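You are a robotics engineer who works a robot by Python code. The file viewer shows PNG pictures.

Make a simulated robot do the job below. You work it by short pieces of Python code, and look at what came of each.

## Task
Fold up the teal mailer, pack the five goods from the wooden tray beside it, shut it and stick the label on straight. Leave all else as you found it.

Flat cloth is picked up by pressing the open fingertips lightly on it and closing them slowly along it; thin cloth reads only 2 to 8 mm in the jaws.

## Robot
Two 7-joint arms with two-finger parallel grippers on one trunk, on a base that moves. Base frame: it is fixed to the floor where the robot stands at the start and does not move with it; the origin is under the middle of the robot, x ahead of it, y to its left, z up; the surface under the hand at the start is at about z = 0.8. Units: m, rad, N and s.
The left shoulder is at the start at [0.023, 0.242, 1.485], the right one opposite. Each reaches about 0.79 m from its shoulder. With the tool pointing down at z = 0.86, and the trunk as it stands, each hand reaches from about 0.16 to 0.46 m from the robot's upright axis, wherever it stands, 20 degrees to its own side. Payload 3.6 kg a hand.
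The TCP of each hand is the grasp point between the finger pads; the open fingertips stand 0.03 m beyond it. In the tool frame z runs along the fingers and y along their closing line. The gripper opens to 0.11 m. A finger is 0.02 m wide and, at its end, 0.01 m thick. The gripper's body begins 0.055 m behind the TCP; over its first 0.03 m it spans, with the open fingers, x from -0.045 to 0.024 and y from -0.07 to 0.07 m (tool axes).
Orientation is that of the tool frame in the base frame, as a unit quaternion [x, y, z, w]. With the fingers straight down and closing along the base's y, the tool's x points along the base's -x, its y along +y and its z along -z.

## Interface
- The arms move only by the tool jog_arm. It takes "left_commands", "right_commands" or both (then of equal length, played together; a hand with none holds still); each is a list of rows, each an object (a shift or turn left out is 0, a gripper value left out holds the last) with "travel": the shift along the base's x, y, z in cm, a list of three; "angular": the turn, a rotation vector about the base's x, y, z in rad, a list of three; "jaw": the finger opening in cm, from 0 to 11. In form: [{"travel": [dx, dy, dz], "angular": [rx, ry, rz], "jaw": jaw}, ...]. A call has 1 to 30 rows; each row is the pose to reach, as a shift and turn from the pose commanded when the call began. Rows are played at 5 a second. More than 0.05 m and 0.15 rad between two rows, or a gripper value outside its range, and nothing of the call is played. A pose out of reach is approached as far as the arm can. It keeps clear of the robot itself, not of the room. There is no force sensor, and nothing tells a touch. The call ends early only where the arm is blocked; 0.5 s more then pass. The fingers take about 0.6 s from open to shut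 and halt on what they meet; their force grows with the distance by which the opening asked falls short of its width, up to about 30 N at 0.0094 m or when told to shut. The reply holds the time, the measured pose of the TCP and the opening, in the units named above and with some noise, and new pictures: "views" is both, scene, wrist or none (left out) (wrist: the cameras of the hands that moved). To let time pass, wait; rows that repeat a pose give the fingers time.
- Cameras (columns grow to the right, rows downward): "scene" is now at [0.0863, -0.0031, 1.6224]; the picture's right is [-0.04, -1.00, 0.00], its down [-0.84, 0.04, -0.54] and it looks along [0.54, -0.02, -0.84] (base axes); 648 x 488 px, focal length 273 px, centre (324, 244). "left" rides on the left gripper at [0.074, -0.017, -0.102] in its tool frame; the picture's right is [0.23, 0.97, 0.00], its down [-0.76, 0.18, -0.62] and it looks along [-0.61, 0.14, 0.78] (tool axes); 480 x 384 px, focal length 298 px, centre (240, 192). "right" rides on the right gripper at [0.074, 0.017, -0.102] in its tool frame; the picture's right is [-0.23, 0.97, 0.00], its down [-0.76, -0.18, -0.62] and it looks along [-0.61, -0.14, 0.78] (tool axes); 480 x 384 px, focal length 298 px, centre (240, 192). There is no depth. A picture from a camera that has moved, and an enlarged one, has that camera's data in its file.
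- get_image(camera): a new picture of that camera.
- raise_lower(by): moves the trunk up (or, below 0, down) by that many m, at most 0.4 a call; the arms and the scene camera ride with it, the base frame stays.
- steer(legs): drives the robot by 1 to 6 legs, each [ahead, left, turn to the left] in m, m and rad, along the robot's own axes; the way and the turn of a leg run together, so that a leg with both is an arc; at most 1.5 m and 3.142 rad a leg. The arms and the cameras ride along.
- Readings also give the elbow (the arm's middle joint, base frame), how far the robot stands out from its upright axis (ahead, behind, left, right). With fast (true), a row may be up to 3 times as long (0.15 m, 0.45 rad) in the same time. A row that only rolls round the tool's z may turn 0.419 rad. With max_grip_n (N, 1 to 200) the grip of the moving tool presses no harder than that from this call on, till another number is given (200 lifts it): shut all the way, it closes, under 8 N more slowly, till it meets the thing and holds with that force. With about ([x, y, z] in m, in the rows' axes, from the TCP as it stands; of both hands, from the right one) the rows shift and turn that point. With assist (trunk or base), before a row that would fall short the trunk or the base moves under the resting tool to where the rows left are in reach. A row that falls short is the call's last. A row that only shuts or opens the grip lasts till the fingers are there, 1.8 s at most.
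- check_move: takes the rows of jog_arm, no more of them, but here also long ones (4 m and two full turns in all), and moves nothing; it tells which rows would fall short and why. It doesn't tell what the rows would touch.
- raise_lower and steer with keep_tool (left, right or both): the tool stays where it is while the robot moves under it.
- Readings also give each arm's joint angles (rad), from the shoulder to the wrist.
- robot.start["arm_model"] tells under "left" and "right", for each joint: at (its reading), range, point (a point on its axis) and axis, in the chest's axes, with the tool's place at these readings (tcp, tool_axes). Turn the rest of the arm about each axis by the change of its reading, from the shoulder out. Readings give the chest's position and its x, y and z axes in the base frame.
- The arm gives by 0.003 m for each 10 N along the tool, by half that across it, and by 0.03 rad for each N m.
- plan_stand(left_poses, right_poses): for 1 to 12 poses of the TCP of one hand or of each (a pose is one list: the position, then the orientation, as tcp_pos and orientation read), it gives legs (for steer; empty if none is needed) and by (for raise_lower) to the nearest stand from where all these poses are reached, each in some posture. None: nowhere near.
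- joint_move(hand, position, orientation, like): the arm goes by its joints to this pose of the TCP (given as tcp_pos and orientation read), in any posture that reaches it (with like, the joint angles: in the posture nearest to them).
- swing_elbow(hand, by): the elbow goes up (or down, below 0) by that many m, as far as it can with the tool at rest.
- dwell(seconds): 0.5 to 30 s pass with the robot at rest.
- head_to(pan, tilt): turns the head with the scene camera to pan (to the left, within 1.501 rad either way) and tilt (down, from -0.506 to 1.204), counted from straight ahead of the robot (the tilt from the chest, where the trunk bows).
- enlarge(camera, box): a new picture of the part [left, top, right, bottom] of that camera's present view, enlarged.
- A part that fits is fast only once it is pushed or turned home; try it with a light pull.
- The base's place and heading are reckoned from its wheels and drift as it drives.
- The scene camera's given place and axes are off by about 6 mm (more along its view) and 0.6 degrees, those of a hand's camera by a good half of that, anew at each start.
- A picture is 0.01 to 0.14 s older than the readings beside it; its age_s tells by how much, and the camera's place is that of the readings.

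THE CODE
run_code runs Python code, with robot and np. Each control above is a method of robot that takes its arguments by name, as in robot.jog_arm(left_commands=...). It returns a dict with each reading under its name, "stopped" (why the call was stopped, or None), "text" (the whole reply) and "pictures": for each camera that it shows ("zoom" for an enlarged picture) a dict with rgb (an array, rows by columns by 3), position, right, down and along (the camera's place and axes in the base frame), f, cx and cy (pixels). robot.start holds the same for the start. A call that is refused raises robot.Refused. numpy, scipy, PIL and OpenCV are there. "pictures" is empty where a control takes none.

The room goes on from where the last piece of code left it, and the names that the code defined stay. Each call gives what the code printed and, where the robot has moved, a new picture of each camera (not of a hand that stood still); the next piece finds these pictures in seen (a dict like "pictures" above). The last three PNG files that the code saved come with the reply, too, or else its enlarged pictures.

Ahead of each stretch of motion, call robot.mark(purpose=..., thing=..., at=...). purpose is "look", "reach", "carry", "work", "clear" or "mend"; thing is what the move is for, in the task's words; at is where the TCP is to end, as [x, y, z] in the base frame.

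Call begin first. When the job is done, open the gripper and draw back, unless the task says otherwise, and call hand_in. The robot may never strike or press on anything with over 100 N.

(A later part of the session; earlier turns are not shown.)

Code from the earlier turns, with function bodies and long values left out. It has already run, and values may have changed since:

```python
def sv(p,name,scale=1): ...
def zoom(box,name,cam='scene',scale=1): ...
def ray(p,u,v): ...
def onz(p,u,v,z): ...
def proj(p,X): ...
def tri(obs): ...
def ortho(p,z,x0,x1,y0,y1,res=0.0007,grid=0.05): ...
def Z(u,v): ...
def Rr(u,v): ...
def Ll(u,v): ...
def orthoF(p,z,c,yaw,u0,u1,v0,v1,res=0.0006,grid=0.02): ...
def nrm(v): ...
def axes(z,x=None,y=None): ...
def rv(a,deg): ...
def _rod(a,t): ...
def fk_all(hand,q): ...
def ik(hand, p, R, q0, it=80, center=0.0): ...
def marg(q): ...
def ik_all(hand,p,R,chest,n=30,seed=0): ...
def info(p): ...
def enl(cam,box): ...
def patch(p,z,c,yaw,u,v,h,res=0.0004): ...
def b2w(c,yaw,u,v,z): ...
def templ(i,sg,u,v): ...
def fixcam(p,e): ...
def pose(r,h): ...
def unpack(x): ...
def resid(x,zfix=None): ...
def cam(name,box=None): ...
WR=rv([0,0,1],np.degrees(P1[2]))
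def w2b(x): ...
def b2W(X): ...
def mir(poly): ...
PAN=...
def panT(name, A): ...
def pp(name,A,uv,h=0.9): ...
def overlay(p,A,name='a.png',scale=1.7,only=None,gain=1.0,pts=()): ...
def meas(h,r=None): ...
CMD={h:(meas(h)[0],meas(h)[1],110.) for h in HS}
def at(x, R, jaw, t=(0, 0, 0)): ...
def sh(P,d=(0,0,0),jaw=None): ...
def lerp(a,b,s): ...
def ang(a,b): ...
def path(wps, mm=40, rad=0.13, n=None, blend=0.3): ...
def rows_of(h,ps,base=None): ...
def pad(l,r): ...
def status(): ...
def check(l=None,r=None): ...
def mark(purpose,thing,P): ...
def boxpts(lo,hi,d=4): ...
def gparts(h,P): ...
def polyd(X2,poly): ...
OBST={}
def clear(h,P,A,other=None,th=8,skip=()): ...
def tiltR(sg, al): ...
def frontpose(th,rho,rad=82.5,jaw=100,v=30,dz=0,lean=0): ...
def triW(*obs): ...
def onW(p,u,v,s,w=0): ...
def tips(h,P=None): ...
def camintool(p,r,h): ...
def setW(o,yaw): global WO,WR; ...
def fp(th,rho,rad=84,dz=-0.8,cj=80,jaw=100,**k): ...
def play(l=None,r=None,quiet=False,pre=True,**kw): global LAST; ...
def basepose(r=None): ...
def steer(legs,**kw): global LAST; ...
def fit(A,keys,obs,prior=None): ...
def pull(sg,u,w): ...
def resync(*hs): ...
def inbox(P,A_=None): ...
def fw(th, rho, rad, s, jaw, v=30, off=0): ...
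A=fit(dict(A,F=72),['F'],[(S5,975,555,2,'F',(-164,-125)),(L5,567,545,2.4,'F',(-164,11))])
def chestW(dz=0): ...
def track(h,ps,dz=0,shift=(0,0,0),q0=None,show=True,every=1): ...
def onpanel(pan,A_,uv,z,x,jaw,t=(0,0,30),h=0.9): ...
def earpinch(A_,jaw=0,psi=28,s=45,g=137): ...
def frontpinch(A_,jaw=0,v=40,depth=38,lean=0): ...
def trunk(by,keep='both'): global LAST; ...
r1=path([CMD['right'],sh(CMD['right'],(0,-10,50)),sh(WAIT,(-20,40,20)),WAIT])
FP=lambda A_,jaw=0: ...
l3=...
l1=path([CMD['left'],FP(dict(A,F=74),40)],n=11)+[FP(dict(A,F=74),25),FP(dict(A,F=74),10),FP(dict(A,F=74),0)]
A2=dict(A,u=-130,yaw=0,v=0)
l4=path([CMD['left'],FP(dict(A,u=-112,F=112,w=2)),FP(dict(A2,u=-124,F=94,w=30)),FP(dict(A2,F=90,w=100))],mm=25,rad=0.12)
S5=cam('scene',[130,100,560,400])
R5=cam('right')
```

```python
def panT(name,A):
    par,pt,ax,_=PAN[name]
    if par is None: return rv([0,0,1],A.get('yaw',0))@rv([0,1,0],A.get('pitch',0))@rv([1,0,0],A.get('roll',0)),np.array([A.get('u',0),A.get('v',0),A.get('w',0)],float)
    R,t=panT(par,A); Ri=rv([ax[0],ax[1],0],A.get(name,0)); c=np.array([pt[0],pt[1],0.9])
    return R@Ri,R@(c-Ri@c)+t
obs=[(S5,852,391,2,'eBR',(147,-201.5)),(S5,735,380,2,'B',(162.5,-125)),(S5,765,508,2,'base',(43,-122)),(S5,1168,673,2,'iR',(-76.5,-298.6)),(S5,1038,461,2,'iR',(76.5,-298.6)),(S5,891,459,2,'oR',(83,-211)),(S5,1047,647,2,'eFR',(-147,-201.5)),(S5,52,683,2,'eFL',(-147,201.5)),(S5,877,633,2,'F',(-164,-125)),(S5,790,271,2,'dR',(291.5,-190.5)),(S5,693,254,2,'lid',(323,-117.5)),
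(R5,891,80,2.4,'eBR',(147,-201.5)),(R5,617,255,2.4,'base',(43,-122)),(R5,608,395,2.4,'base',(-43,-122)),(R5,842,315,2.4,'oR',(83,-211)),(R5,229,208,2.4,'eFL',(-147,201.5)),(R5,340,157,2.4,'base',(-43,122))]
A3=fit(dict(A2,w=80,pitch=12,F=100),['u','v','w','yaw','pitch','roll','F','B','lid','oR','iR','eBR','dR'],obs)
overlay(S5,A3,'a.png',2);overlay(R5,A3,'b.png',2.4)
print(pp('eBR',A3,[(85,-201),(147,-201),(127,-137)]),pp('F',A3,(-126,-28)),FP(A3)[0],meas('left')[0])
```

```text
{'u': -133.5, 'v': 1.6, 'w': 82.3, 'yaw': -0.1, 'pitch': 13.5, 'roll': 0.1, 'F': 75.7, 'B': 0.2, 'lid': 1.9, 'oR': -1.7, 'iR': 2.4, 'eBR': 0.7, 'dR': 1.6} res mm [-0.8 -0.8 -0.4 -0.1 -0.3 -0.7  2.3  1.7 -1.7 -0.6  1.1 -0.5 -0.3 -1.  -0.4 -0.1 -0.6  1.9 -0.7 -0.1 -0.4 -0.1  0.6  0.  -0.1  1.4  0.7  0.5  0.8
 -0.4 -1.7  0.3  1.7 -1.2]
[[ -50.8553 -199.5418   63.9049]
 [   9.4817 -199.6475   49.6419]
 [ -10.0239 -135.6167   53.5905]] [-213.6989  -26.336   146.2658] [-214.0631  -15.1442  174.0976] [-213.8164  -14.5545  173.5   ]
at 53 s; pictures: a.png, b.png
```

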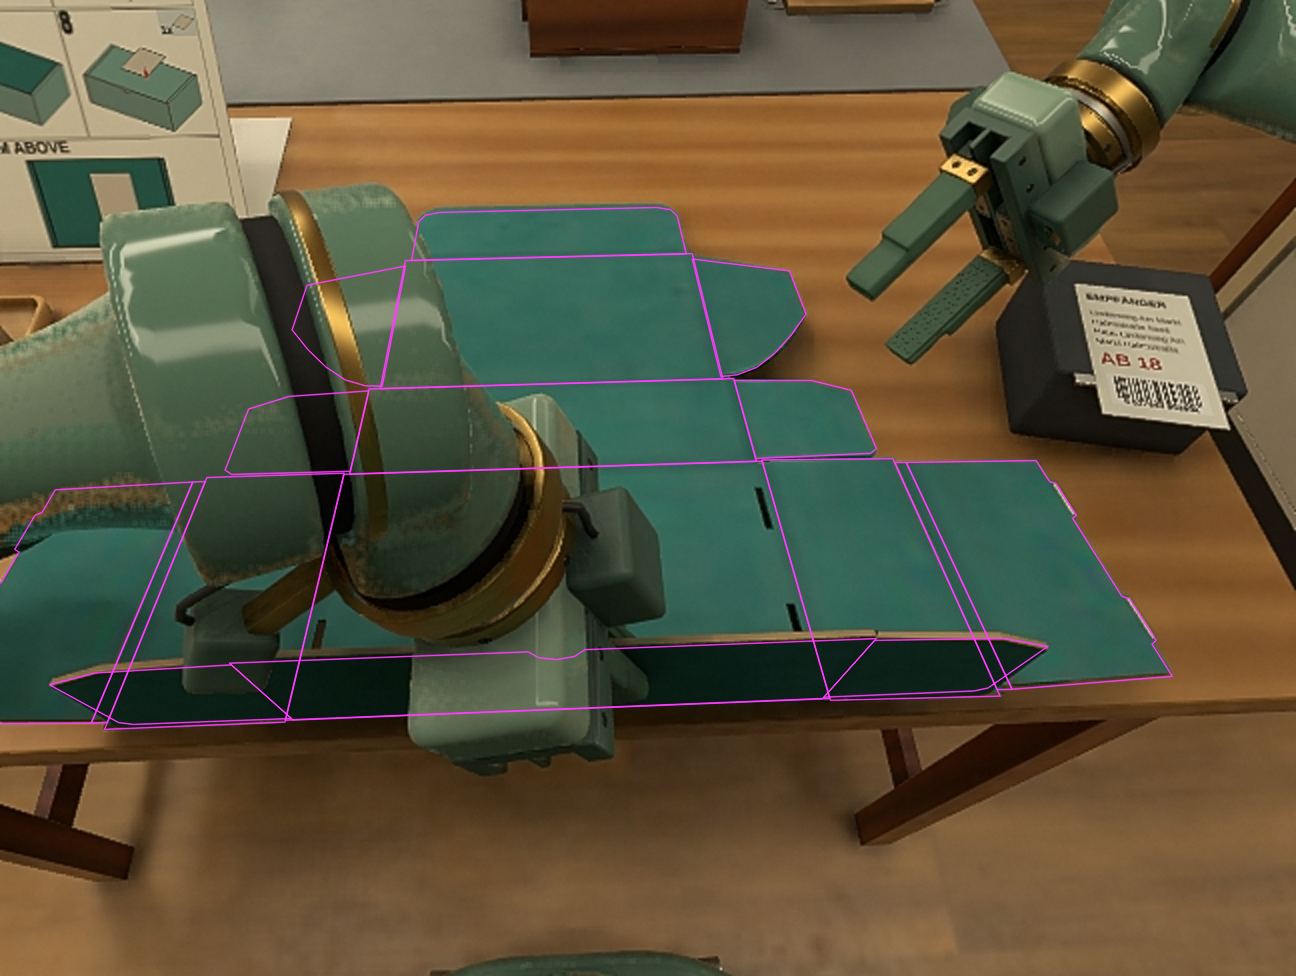

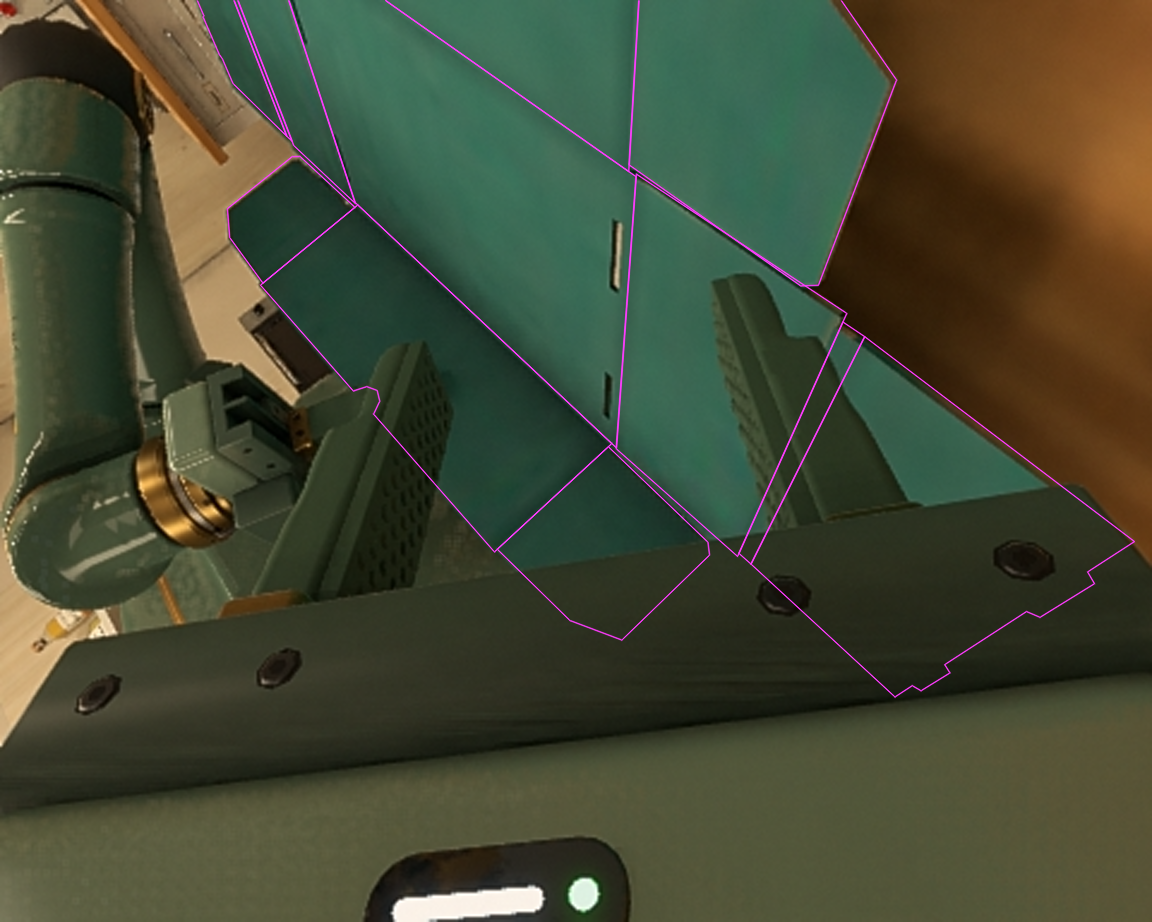

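```python
for k in ('oR','iR','eBR','dR'): A3[k]=0
def armclear(o,rad=52):
    res=[]
    for q,e,pts in o:
        X=np.linspace(pts[3],pts[5],12);r=np.r_[62,62,np.full(8,rad-6),60,64];d={'table':(X[X[:,0]>-260,2]-r[X[:,0]>-260]).min(initial=999)}
        for k,(c,Rb,hs) in OBST.items():
            Y=np.abs((X-c)@Rb)-hs;d[k]=(np.linalg.norm(np.maximum(Y,0),axis=1)-r).min()
        k=min(d,key=d.get);res.append('%s %d'%(k,d[k]))
    return res
EP=earpinch(dict(A3,eBR=34),jaw=84)
def back(P,d,jaw=None): return sh(P,-P[1][:,2]*d,jaw)
r1=path([CMD['right'],back(EP,85),back(EP,40),EP],mm=25)
for P in r1: print(clear('right',P,A3,th=12))
def mix(a,b,s): return {k:a.get(k,0)+(b.get(k,0)-a.get(k,0))*s for k in set(a)|set(b)}
As=dict(A3,eBR=34);Ae={'u':-146,'v':1.5,'yaw':0,'F':88,'B':62,'eBR':22}
SA=[mix(As,Ae,s) for s in np.linspace(0,1,9)[1:]]
for a,s in zip(SA,np.linspace(0,1,9)[1:]): a['B']=62*s**0.9
SB=[dict(Ae,B=b,eBR=p) for b,p in ((69,18),(76,13),(83,7),(90,0))]
SC=[dict(Ae,B=b,eBR=p) for b,p in ((97,-3),(104,-6),(111,-9),(118,-12),(125,-15),(132,-18),(138,-20))]
rr=[earpinch(a) for a in SA+SB+SC]
for P,a in zip(rr,SA+SB+SC): print(round(a['B']),clear('right',P,a,th=12,skip=('eBR','B')))
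o=track('right',r1+rr,every=4);print(armclear(o))
check(None,r1+rr)
ll=[FP(a) for a in SA];check(ll);print([round(ang(a,b),3) for a,b in zip([EP]+rr,rr)])
```

```text
{}
{}
{}
{'f+|eBR': 9.4}
{'f+|eBR': -0.7}
{'f+|eBR': -0.4}
{'f+|eBR': -0.9}
10 {}
18 {}
26 {}
33 {}
41 {'cam|dR': 12.0}
48 {'cam|dR': 11.3}
55 {'cam|dR': 10.7}
62 {'cam|dR': 10.2}
69 {'cam|dR': 8.7}
76 {'cam|dR': 7.5}
83 {'cam|dR': 6.3}
90 {'cam|dR': 5.5}
97 {'cam|dR': 5.9}
104 {'cam|dR': 8.0}
111 {'cam|dR': 10.8}
118 {}
125 {}
132 {'body|iR': 10.5}
138 {'body|iR': 7.9, 'body|table': 9.7}
0 e0.0 [ 1.51  0.66 -1.62  0.95 -1.32  2.11 -0.71] elb [-154. -408.  298.] wr [ 120. -351.  224.] d 560
2 e6.5 [ 1.47  0.28 -1.93  0.19 -1.58  2.82 -1.43] elb [-118. -300.  266.] wr [ 153. -354.  180.] d 603
3 e3.2 [ 1.44  0.26 -1.9   0.19 -1.56  2.77 -1.38] elb [-119. -294.  260.] wr [ 150. -343.  167.] d 603
4 e0.0 [ 1.43  0.39 -1.72  0.52 -1.38  2.39 -0.96] elb [-128. -333.  264.] wr [ 141. -327.  158.] d 595
8 e0.0 [ 1.3   0.69 -1.44  1.21 -1.29  1.68 -0.57] elb [-176. -418.  254.] wr [  77. -301.  173.] d 526
12 e0.0 [ 1.08  0.95 -1.25  1.71 -1.37  1.13 -0.68] elb [-244. -478.  243.] wr [ -16. -311.  183.] d 439
16 e0.0 [ 0.85  1.06 -1.12  1.87 -1.28  0.85 -1.23] elb [-291. -499.  230.] wr [ -73. -324.  156.] d 404
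20 e0.0 [ 0.74  1.05 -1.01  1.87 -1.3   0.95 -1.88] elb [-303. -499.  219.] wr [ -79. -329.  150.] d 403
24 e0.0 [ 0.61  1.09 -0.93  2.02 -1.48  0.81 -2.18] elb [-326. -507.  219.] wr [-116. -320.  154.] d 369
25 e0.0 [ 0.59  1.11 -0.94  2.06 -1.52  0.74 -2.22] elb [-331. -510.  221.] wr [-127. -317.  153.] d 360
['disp 84', 'disp 65', 'disp 50', 'disp 37', 'disp 27', 'disp 22', 'disp 21', 'disp 33', 'disp 41', 'disp 46', 'disp 48', 'disp 47', 'disp 45', 'label 38', 'label 33', 'label 29', 'label 23', 'label 17', 'label 13', 'label 16', 'label 20', 'label 26', 'label 32', 'label 40', 'label 48', 'label 56']
check 26 rows: right hand would fall short: row 3 (row 3: the arm is stretched; short by 0.005 m and 0.017 rad; another posture of the arm reaches the last pose; with assist the robot looks for a place from which the rows are in reach)
check 8 rows: every row is in reach
[np.float64(0.194), np.float64(0.176), np.float64(0.168), np.float64(0.164), np.float64(0.161), np.float64(0.158), np.float64(0.156), np.float64(0.154), np.float64(0.141), np.float64(0.15), np.float64(0.161), np.float64(0.173), np.float64(0.133), np.float64(0.133), np.float64(0.133), np.float64(0.133), np.float64(0.133), np.float64(0.133), np.float64(0.11)]
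at 53 s; pictures: scene
```

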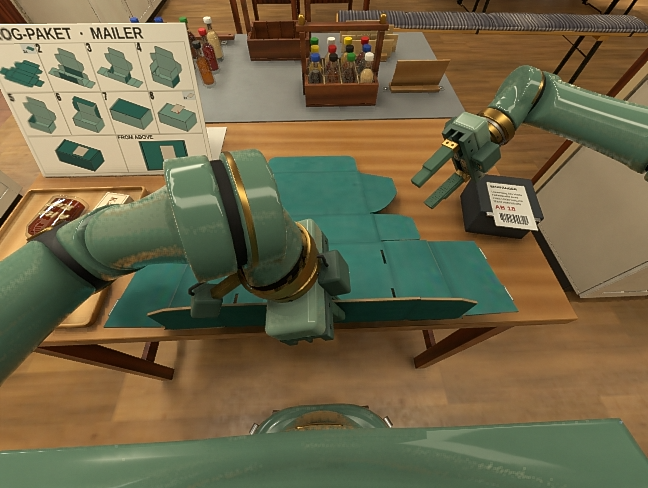

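```python
EP=earpinch(dict(A3,eBR=31),jaw=92)
dv=np.array([0,-np.cos(np.radians(31)),np.sin(np.radians(31))])
r1=path([CMD['right'],sh(EP,dv*75+[-4,0,0]),sh(EP,dv*40),EP],mm=22)
for P in r1: print(clear('right',P,A3,th=12))
o=track('right',r1,show=False);print(armclear(o))
mark('reach','teal mailer: right back ear',EP)
play(None,r1)
overlay(cam('scene',[300,130,560,320]),A3,'a.png',2,pts=tips('right'));overlay(cam('right'),A3,'b.png',2.4,pts=tips('right'))
```

```text
{}
{}
{'f+|eBR': 6.5, 'body|disp': 8.6}
{'f+|eBR': 5.9, 'body|disp': 11.1}
{'f+|eBR': 5.7}
{'f+|eBR': 5.4, 'f+|table': 8.3}
['label 72', 'disp 39', 'disp 23', 'disp 14', 'disp 10', 'disp 10']
left tcp [-213.7  -14.2  173. ] err [-1.69  2.54  0.28] rot [ 0.08  0.08 -0.16] jaw 2.5/0.0 q [ 1.14  0.24 -1.14  2.4   1.99 -2.26  1.13] elb [-151.  293.  197.]
right tcp [   6.4 -155.9   68.1] err [-1.79  0.81 -1.36] rot [ 0.34  0.05 -0.27] jaw 92.6/92.0 q [ 1.34  0.49 -1.58  0.81 -1.26  2.08 -0.7 ] elb [-147. -363.  244.]
at 55 s; pictures: scene, right, a.png, b.png
```

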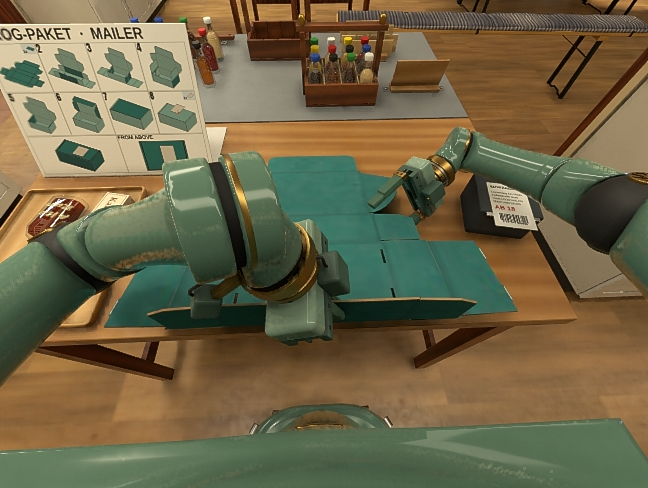

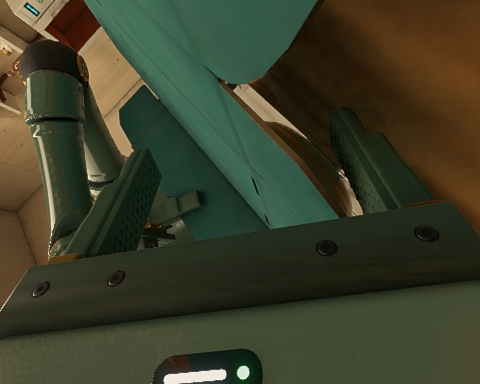

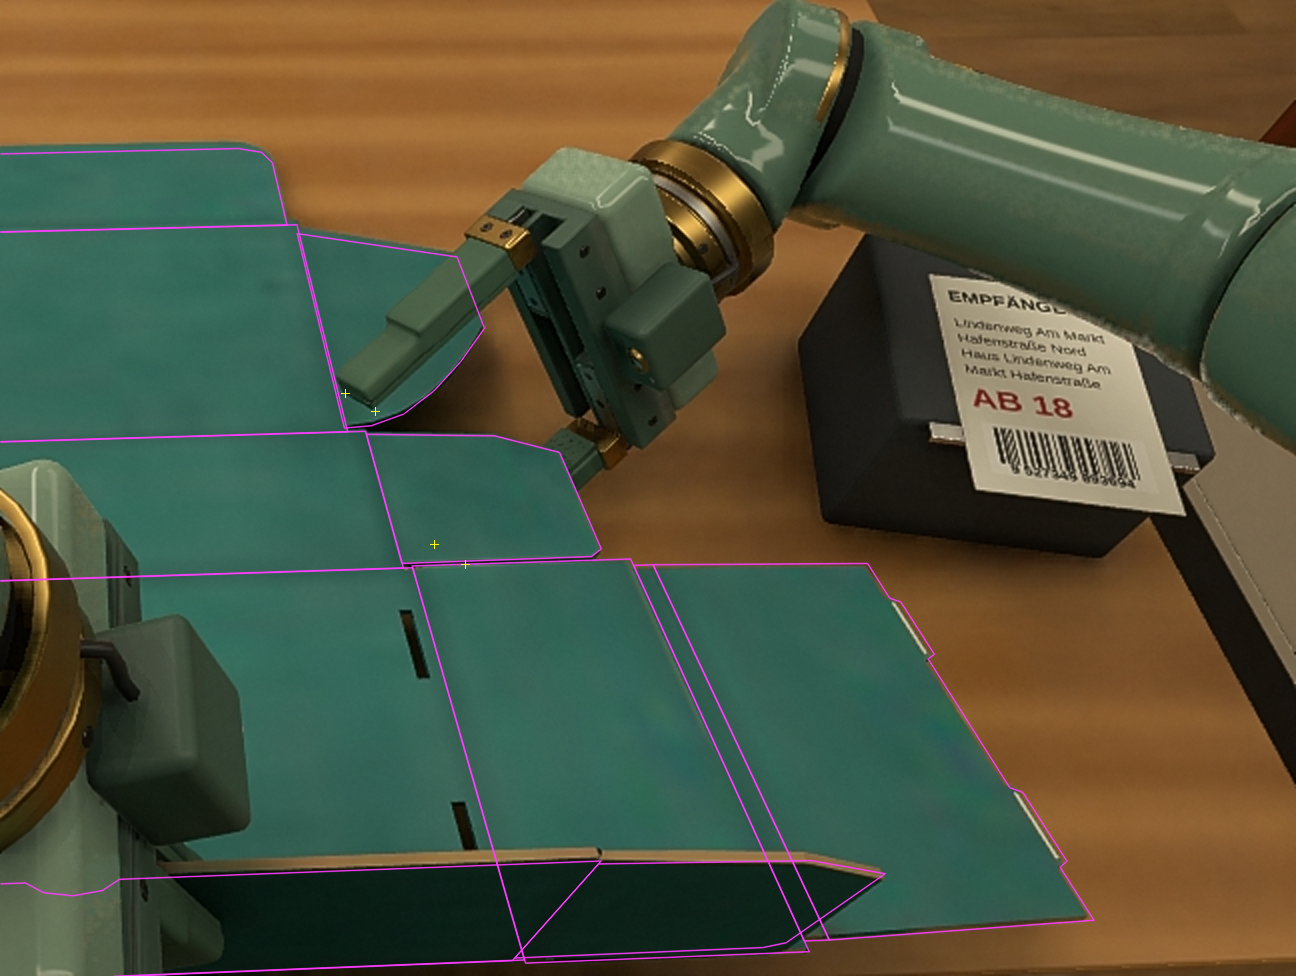

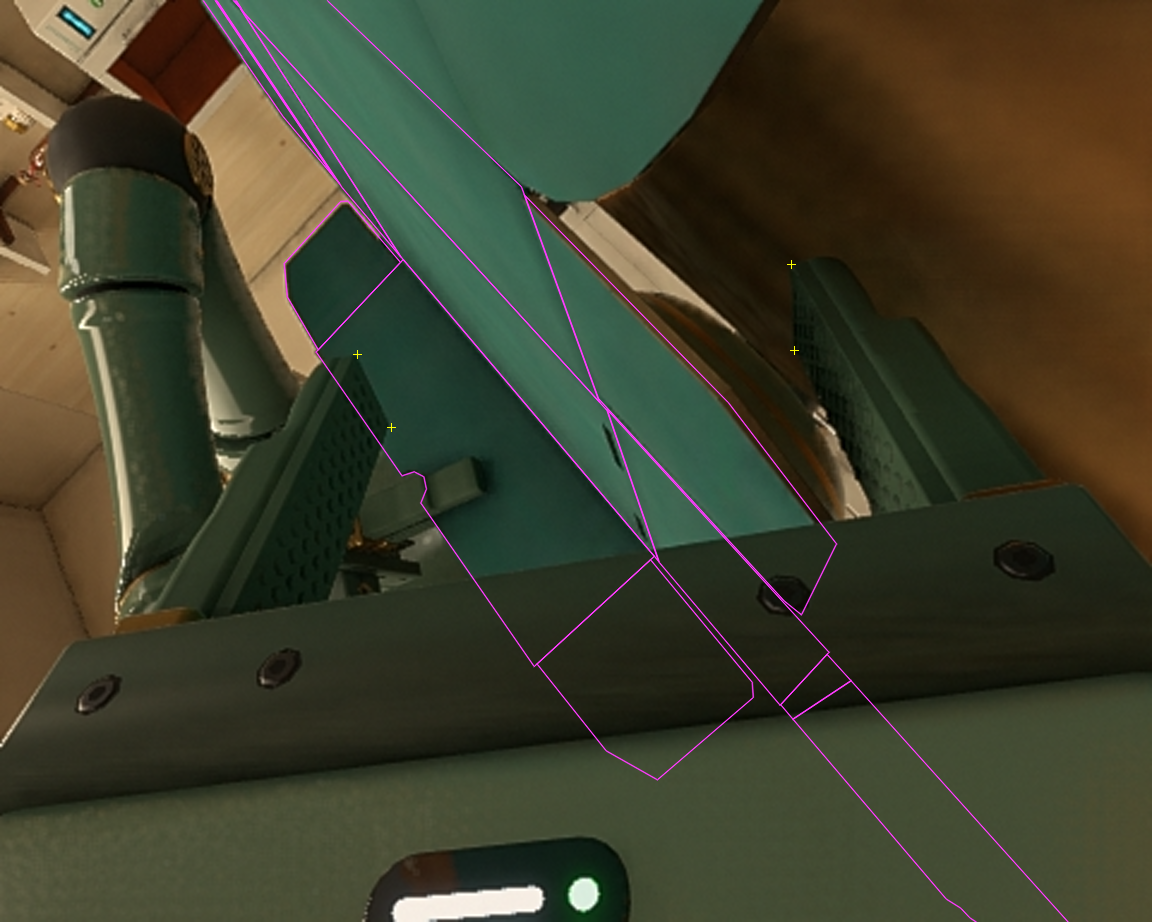

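```python
mark('reach','teal mailer: right back ear',EP)
play(None,[sh(EP,jaw=0)])
A3['eBR']=31
overlay(cam('scene',[300,130,560,320]),A3,'a.png',2,pts=tips('right'));overlay(cam('right'),A3,'b.png',2.4,pts=tips('right'))
```

```text
left tcp [-213.4  -14.   173.1] err [-1.44  2.8   0.38] rot [-0.07  0.11  0.09] jaw 2.5/0.0 q [ 1.14  0.24 -1.14  2.4   1.99 -2.26  1.13] elb [-151.  292.  197.]
right tcp [   6.5 -155.8   68.1] err [-1.69  0.83 -1.36] rot [0.24 0.08 0.06] jaw 2.6/0.0 q [ 1.34  0.49 -1.59  0.81 -1.26  2.09 -0.7 ] elb [-145. -363.  244.]
at 56 s; pictures: scene, right, a.png, b.png
```

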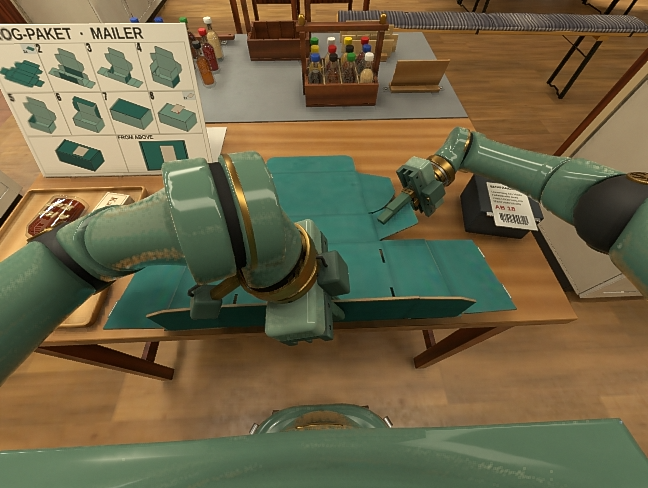

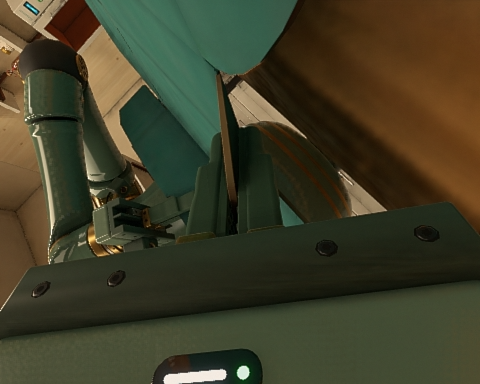

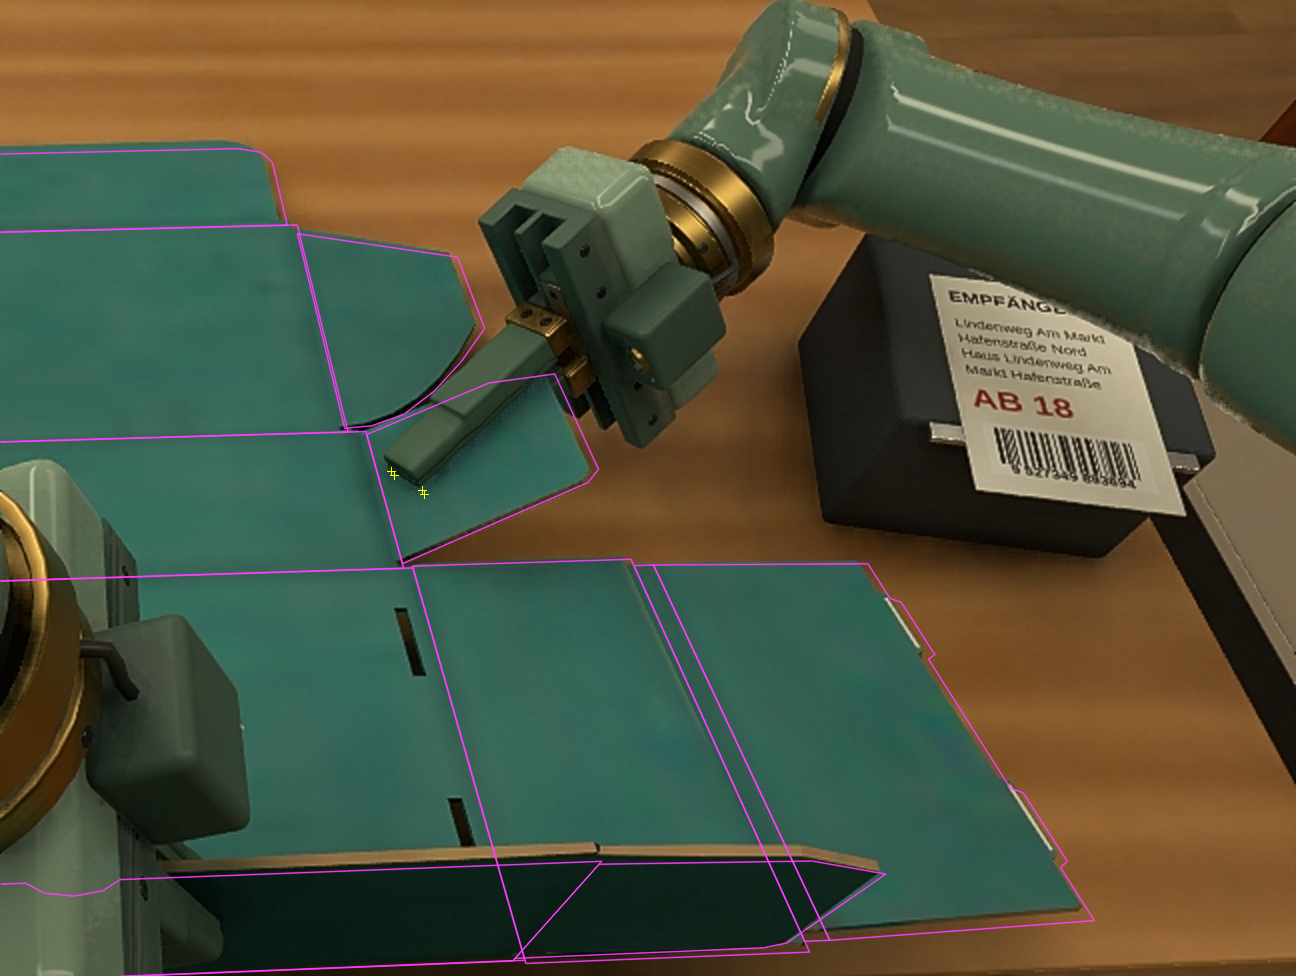

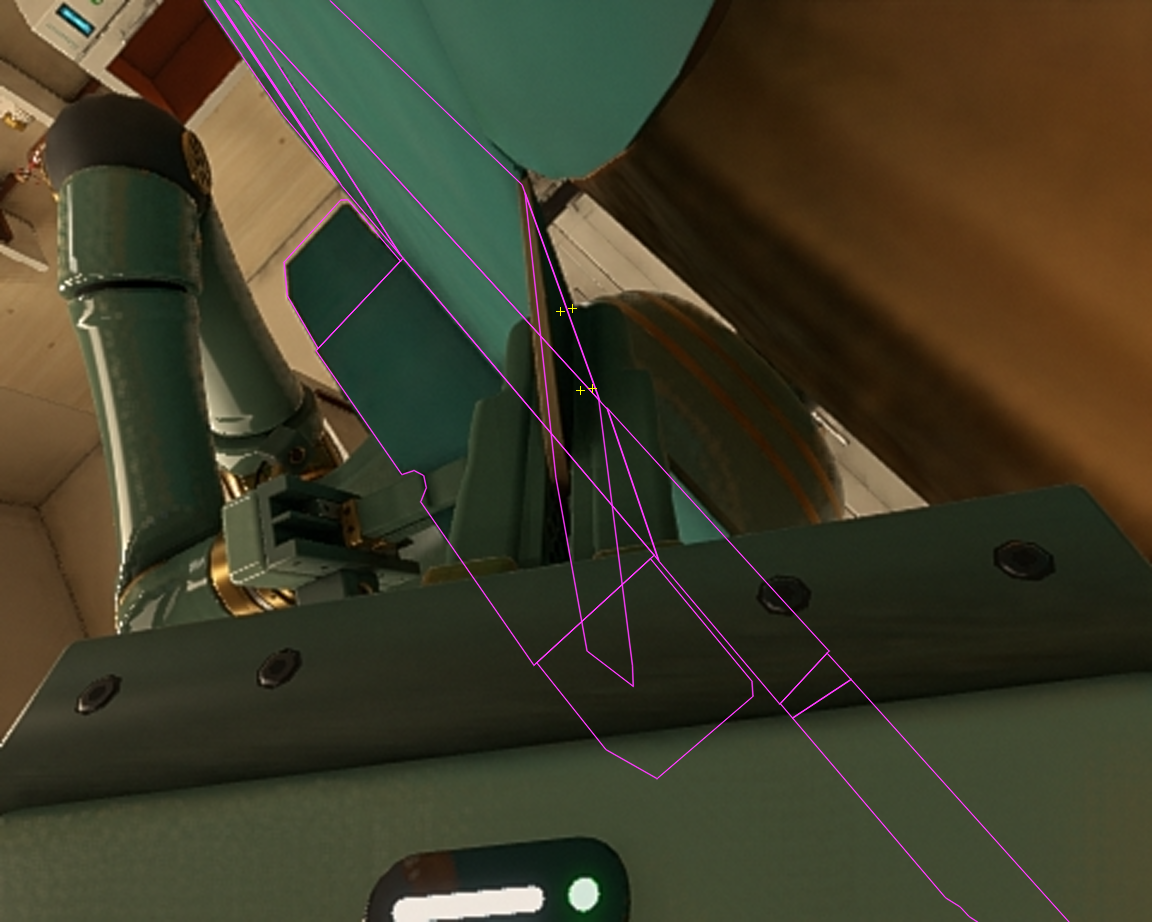

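```python
A3.update(v=3.3,yaw=0.3)
def grip_of(h,pan,A_,P=None):
    R,t=panT(pan,A_);P=P or CMD[h];return (pan,R.T@(P[0]-t),R.T@P[1])
def held(g,A_,jaw=0):
    R,t=panT(g[0],A_);return (R@g[1]+t,R@g[2],float(jaw))
gR=grip_of('right','eBR',A3);gL=grip_of('left','F',A3)
Ae={'u':-146,'v':35,'yaw':0,'F':88,'B':62,'eBR':22,'w':0.5}
SA=[mix(A3,Ae,s) for s in np.linspace(0,1,12)[1:]]
ll=[held(gL,a) for a in SA];rr=[held(gR,a) for a in SA]
print(max(ang(a,b) for a,b in zip([CMD['right']]+rr,rr)))
print([clear('right',P,a,ll[i],th=10,skip=('eBR','B')) for i,(P,a) in enumerate(zip(rr,SA))])
mark('work','teal mailer: back wall',rr[-1])
play(ll,rr)
S5=cam('scene');overlay(S5,Ae,'a.png',2);overlay(cam('right'),Ae,'b.png',2.4)
```

```text
0.12031768549256933
[{}, {}, {}, {}, {}, {}, {}, {}, {}, {}, {}]
left tcp [-229.9   16.2   73.6] err [-1.31  0.7   1.76] rot [-0.6   0.06 -0.16] jaw 2.5/0.0 q [ 0.67  0.4  -1.12  2.44  1.54 -2.2   0.75] elb [-256.  339.  109.]
right tcp [ -50.3 -128.7   58.8] err [-1.35 -0.44 -0.26] rot [ 0.31  0.4  -0.1 ] jaw 2.6/0.0 q [ 1.04  0.99 -1.32  1.88 -1.38  0.77 -0.73] elb [-259. -488.  241.]
at 59 s; pictures: scene, right, left, a.png, b.png
```

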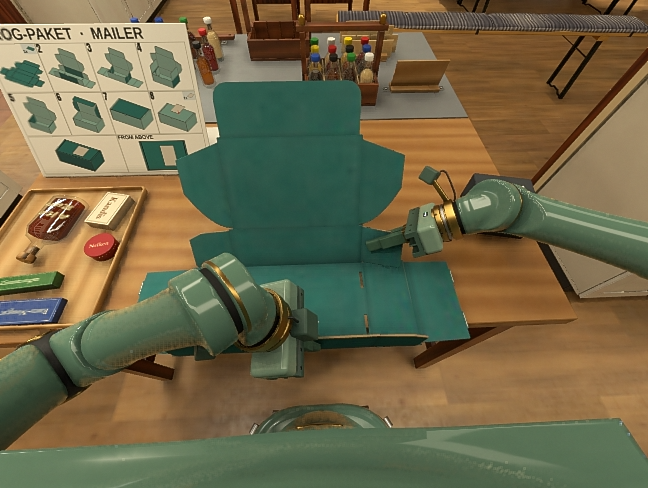

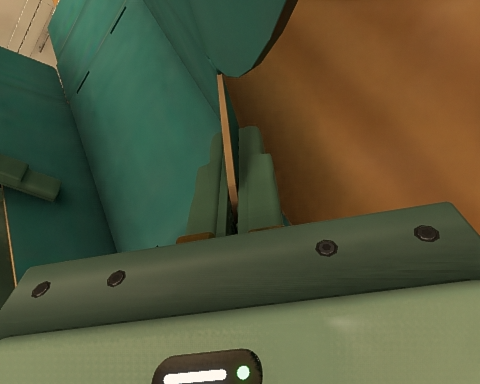

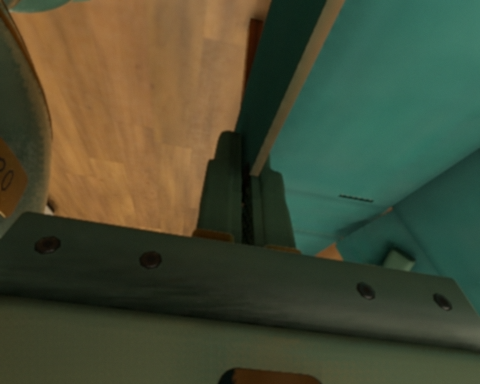

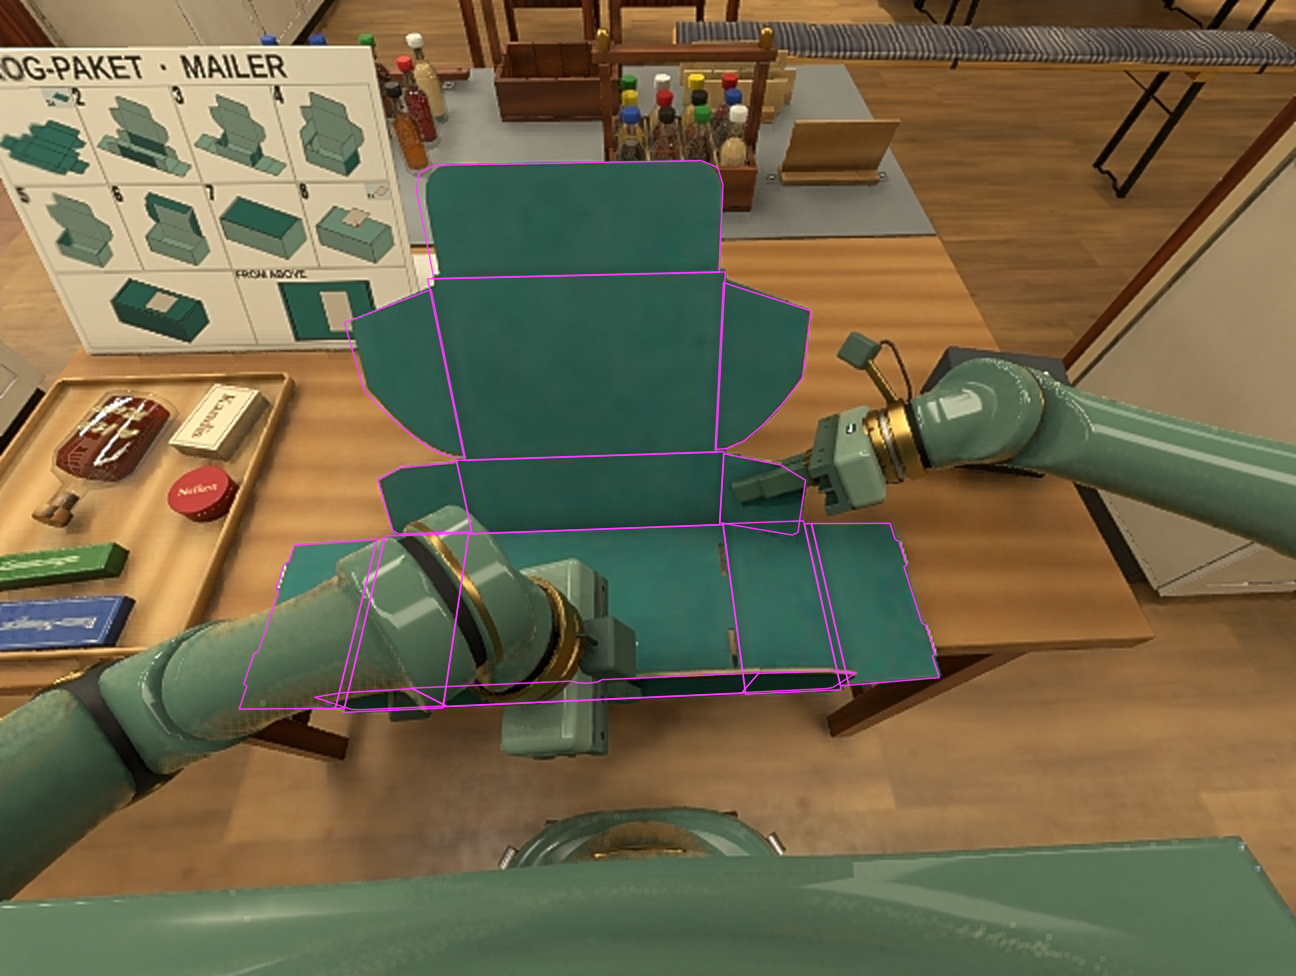

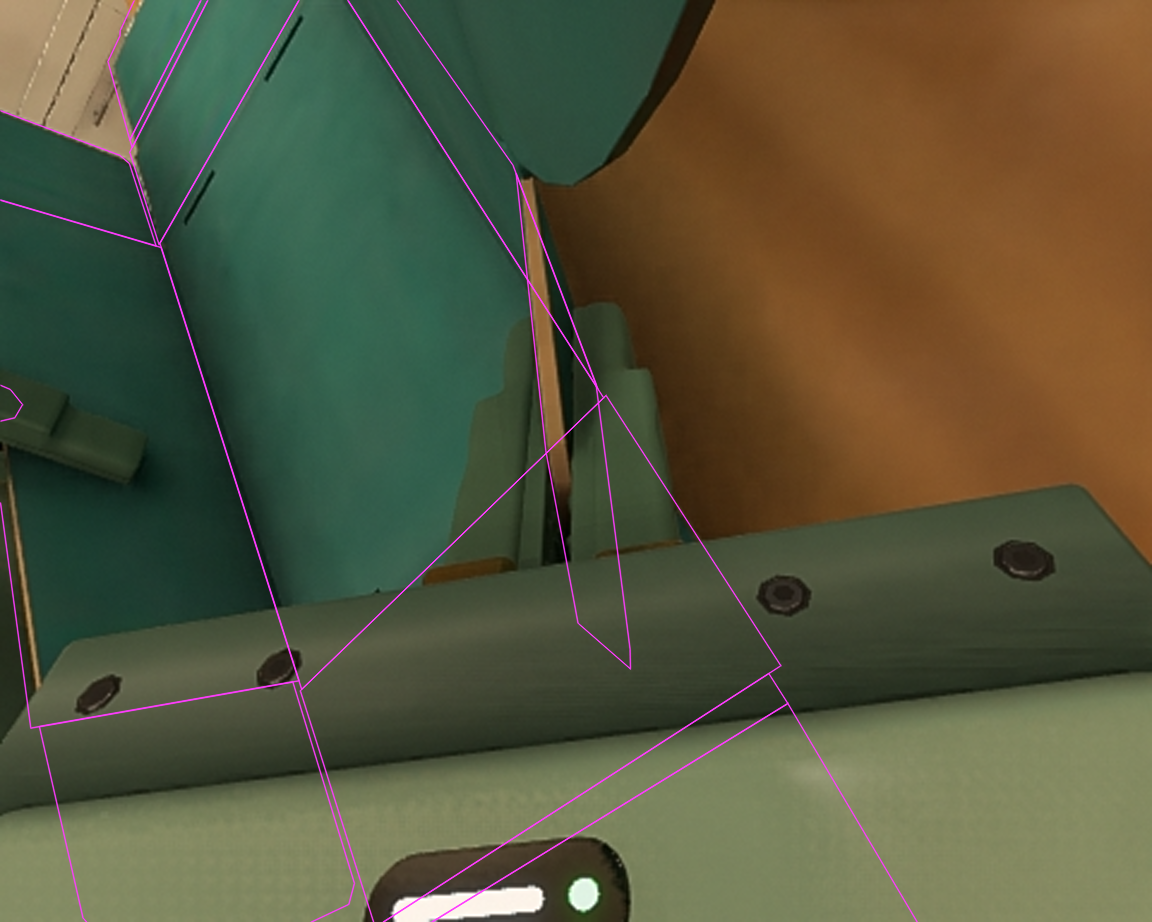

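```python
L6=cam('left');sv(L6,'a.png',2.4)
print(triW((R5,549,381,2.4),(L6,6,172,1)))
for px in ((50,140),(40,80),(15,25),(50,190)):
    o,d=ray(L6,*px);o=b2W(o);d=WR.T@d;print([(o+d*t).round() for t in (100,150,200,250)])
```

```text
(array([-331. ,   -0.6,   74.9]), array([2.1, 2.1]))
[array([-290.,   53.,   87.]), array([-311.,   15.,   62.]), array([-333.,  -23.,   38.]), array([-354.,  -61.,   13.])]
[array([-293.,   63.,   76.]), array([-316.,   31.,   45.]), array([-339.,   -2.,   15.]), array([-361.,  -35.,  -15.])]
[array([-298.,   73.,   69.]), array([-323.,   46.,   36.]), array([-347.,   19.,    2.]), array([-372.,   -9.,  -31.])]
[array([-288.,   45.,   99.]), array([-309.,    3.,   80.]), array([-329.,  -38.,   61.]), array([-349.,  -80.,   42.])]
at 59 s; pictures: a.png
```

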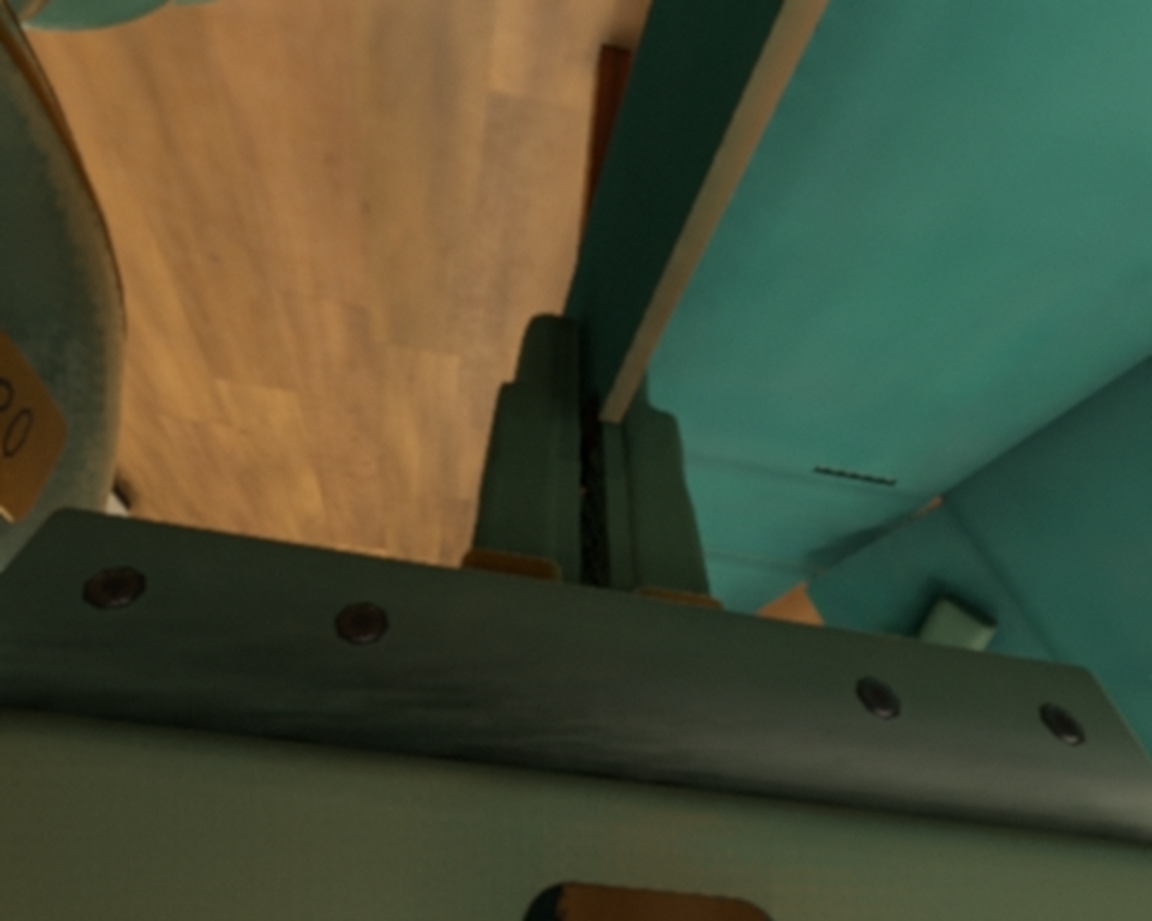

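```python
c=CMD['left']
LW=(np.array([-190,300,170.]),c[1],50.)
l=[sh(c,jaw=30)]+path([sh(c,jaw=30),back(c,62,45),sh(back(c,80,50),(20,110,10)),LW],mm=42)
SB=[mix(Ae,dict(Ae,B=90,eBR=0),s) for s in np.linspace(0,1,len(l)+1)[1:]]
r=[held(gR,a) for a in SB]
print([clear('left',P,a) for P,a in zip(l,SB)]);print(armclear(track('left',l,show=False)))
mark('clear','teal mailer: front wall',LW)
play(l,r)
A=dict(SB[-1]);S5=cam('scene');overlay(S5,A,'a.png',2);R5=cam('right');overlay(R5,A,'b.png',2.4)
```

```text
[{}, {}, {}, {}, {}, {}, {}, {}, {}]
['tray 59', 'tray 111', 'tray 152', 'tray 173', 'tray 194', 'tray 221', 'tray 243', 'tray 242', 'tray 242']
NOT PLAYED: left hand would fall short: row 2, 3, 4, 5, 6, 7, 8, 9 (row 2: joint 4 at its end (1 is at the shoulder); short by 0.006 m and 0.0 rad; another posture of the arm reaches the last pose; with assist the robot looks for a place from which the rows are in reach)
at 59 s; pictures: scene, a.png, b.png
```

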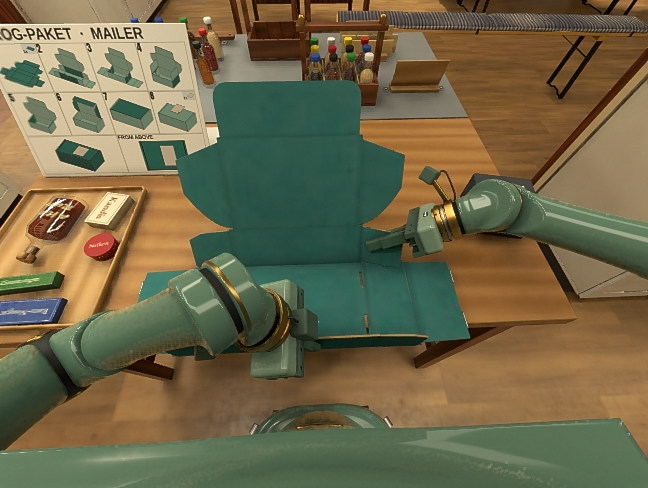

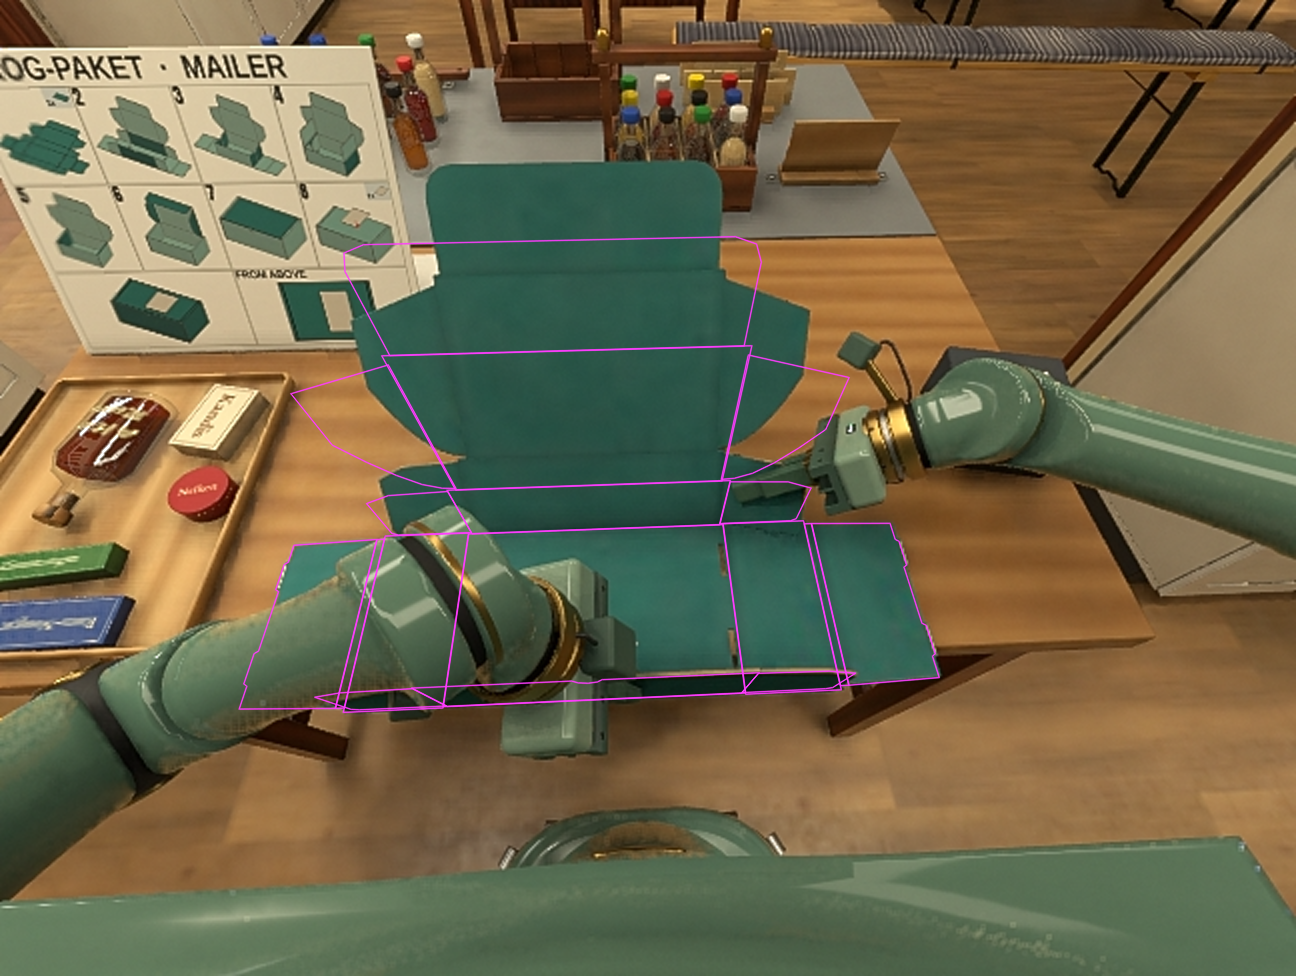

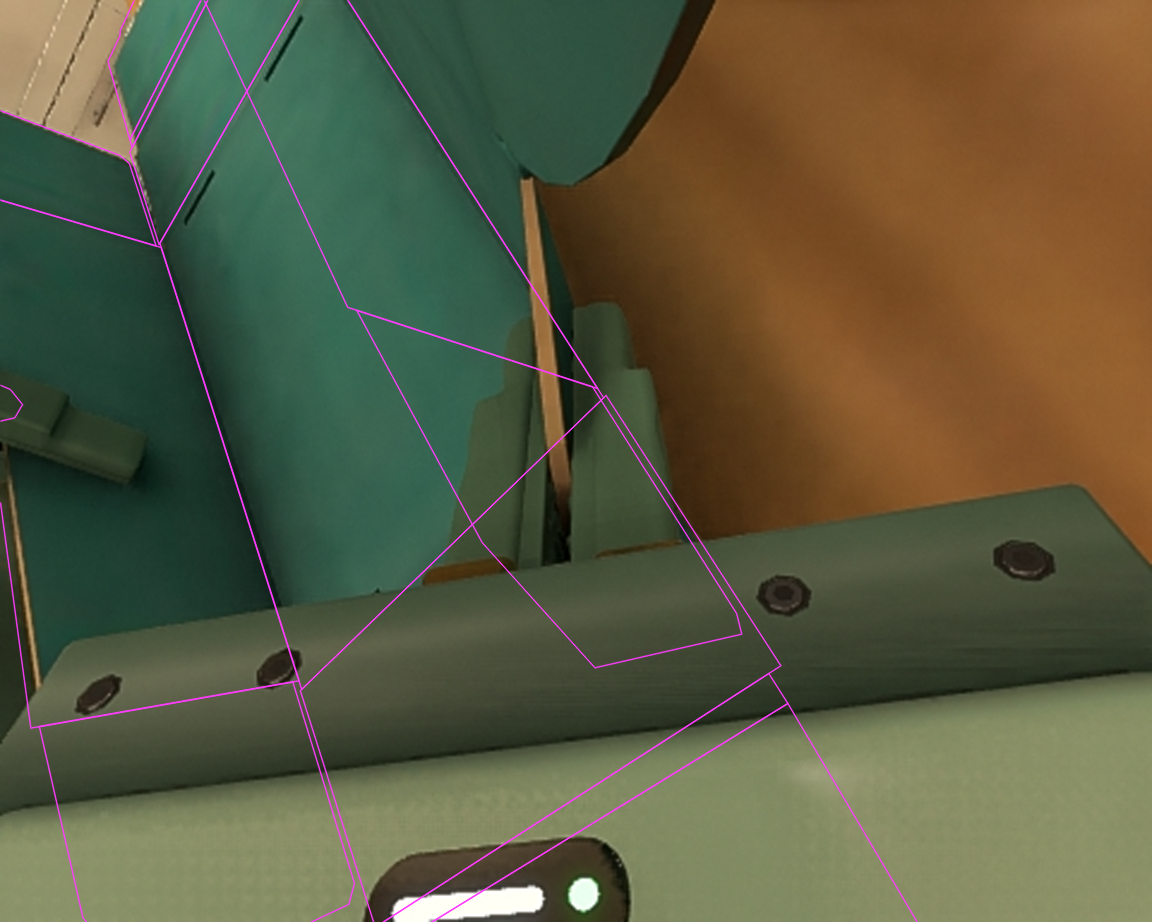

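```python
A=dict(Ae)
mark('clear','teal mailer: front wall',c)
play([sh(c,jaw=36)],None)
trunk(0.12)
S5=cam('scene');overlay(S5,A,'a.png',2);L5=cam('left');overlay(L5,A,'b.png',2.4);overlay(cam('right'),A,'c.png',2.4)
```

```text
left tcp [-229.1   16.5   70. ] err [-0.57  1.07 -1.84] rot [-0.11  0.18  0.16] jaw 35.6/36.0 q [ 0.68  0.4  -1.13  2.44  1.54 -2.2   0.76] elb [-254.  339.  105.]
right tcp [ -49.9 -128.8   58.6] err [-1.04 -0.47 -0.46] rot [0.37 0.68 0.05] jaw 2.6/0.0 q [ 1.04  0.99 -1.32  1.88 -1.38  0.78 -0.73] elb [-259. -488.  240.]
None ['stands out: [0.516, 0.322, 0.417, 0.503]', 'chest position: [0.1885, 0.0948, 1.2833]']
left tcp [-229.    16.4   70. ] err [-0.43  0.9  -1.84] rot [0.05 0.16 0.  ] jaw 35.6/36.0 q [ 0.36  0.43 -1.08  2.09  1.13 -1.74  0.16] elb [-348.  352.  204.]
right tcp [ -49.6 -127.8   57.4] err [-0.65  0.54 -1.66] rot [0.56 0.63 0.08] jaw 2.6/0.0 q [ 0.8   0.74 -1.32  1.38 -1.19  0.82 -1.21] elb [-275. -431.  299.]
at 62 s; pictures: scene, left, a.png, b.png, c.png
```

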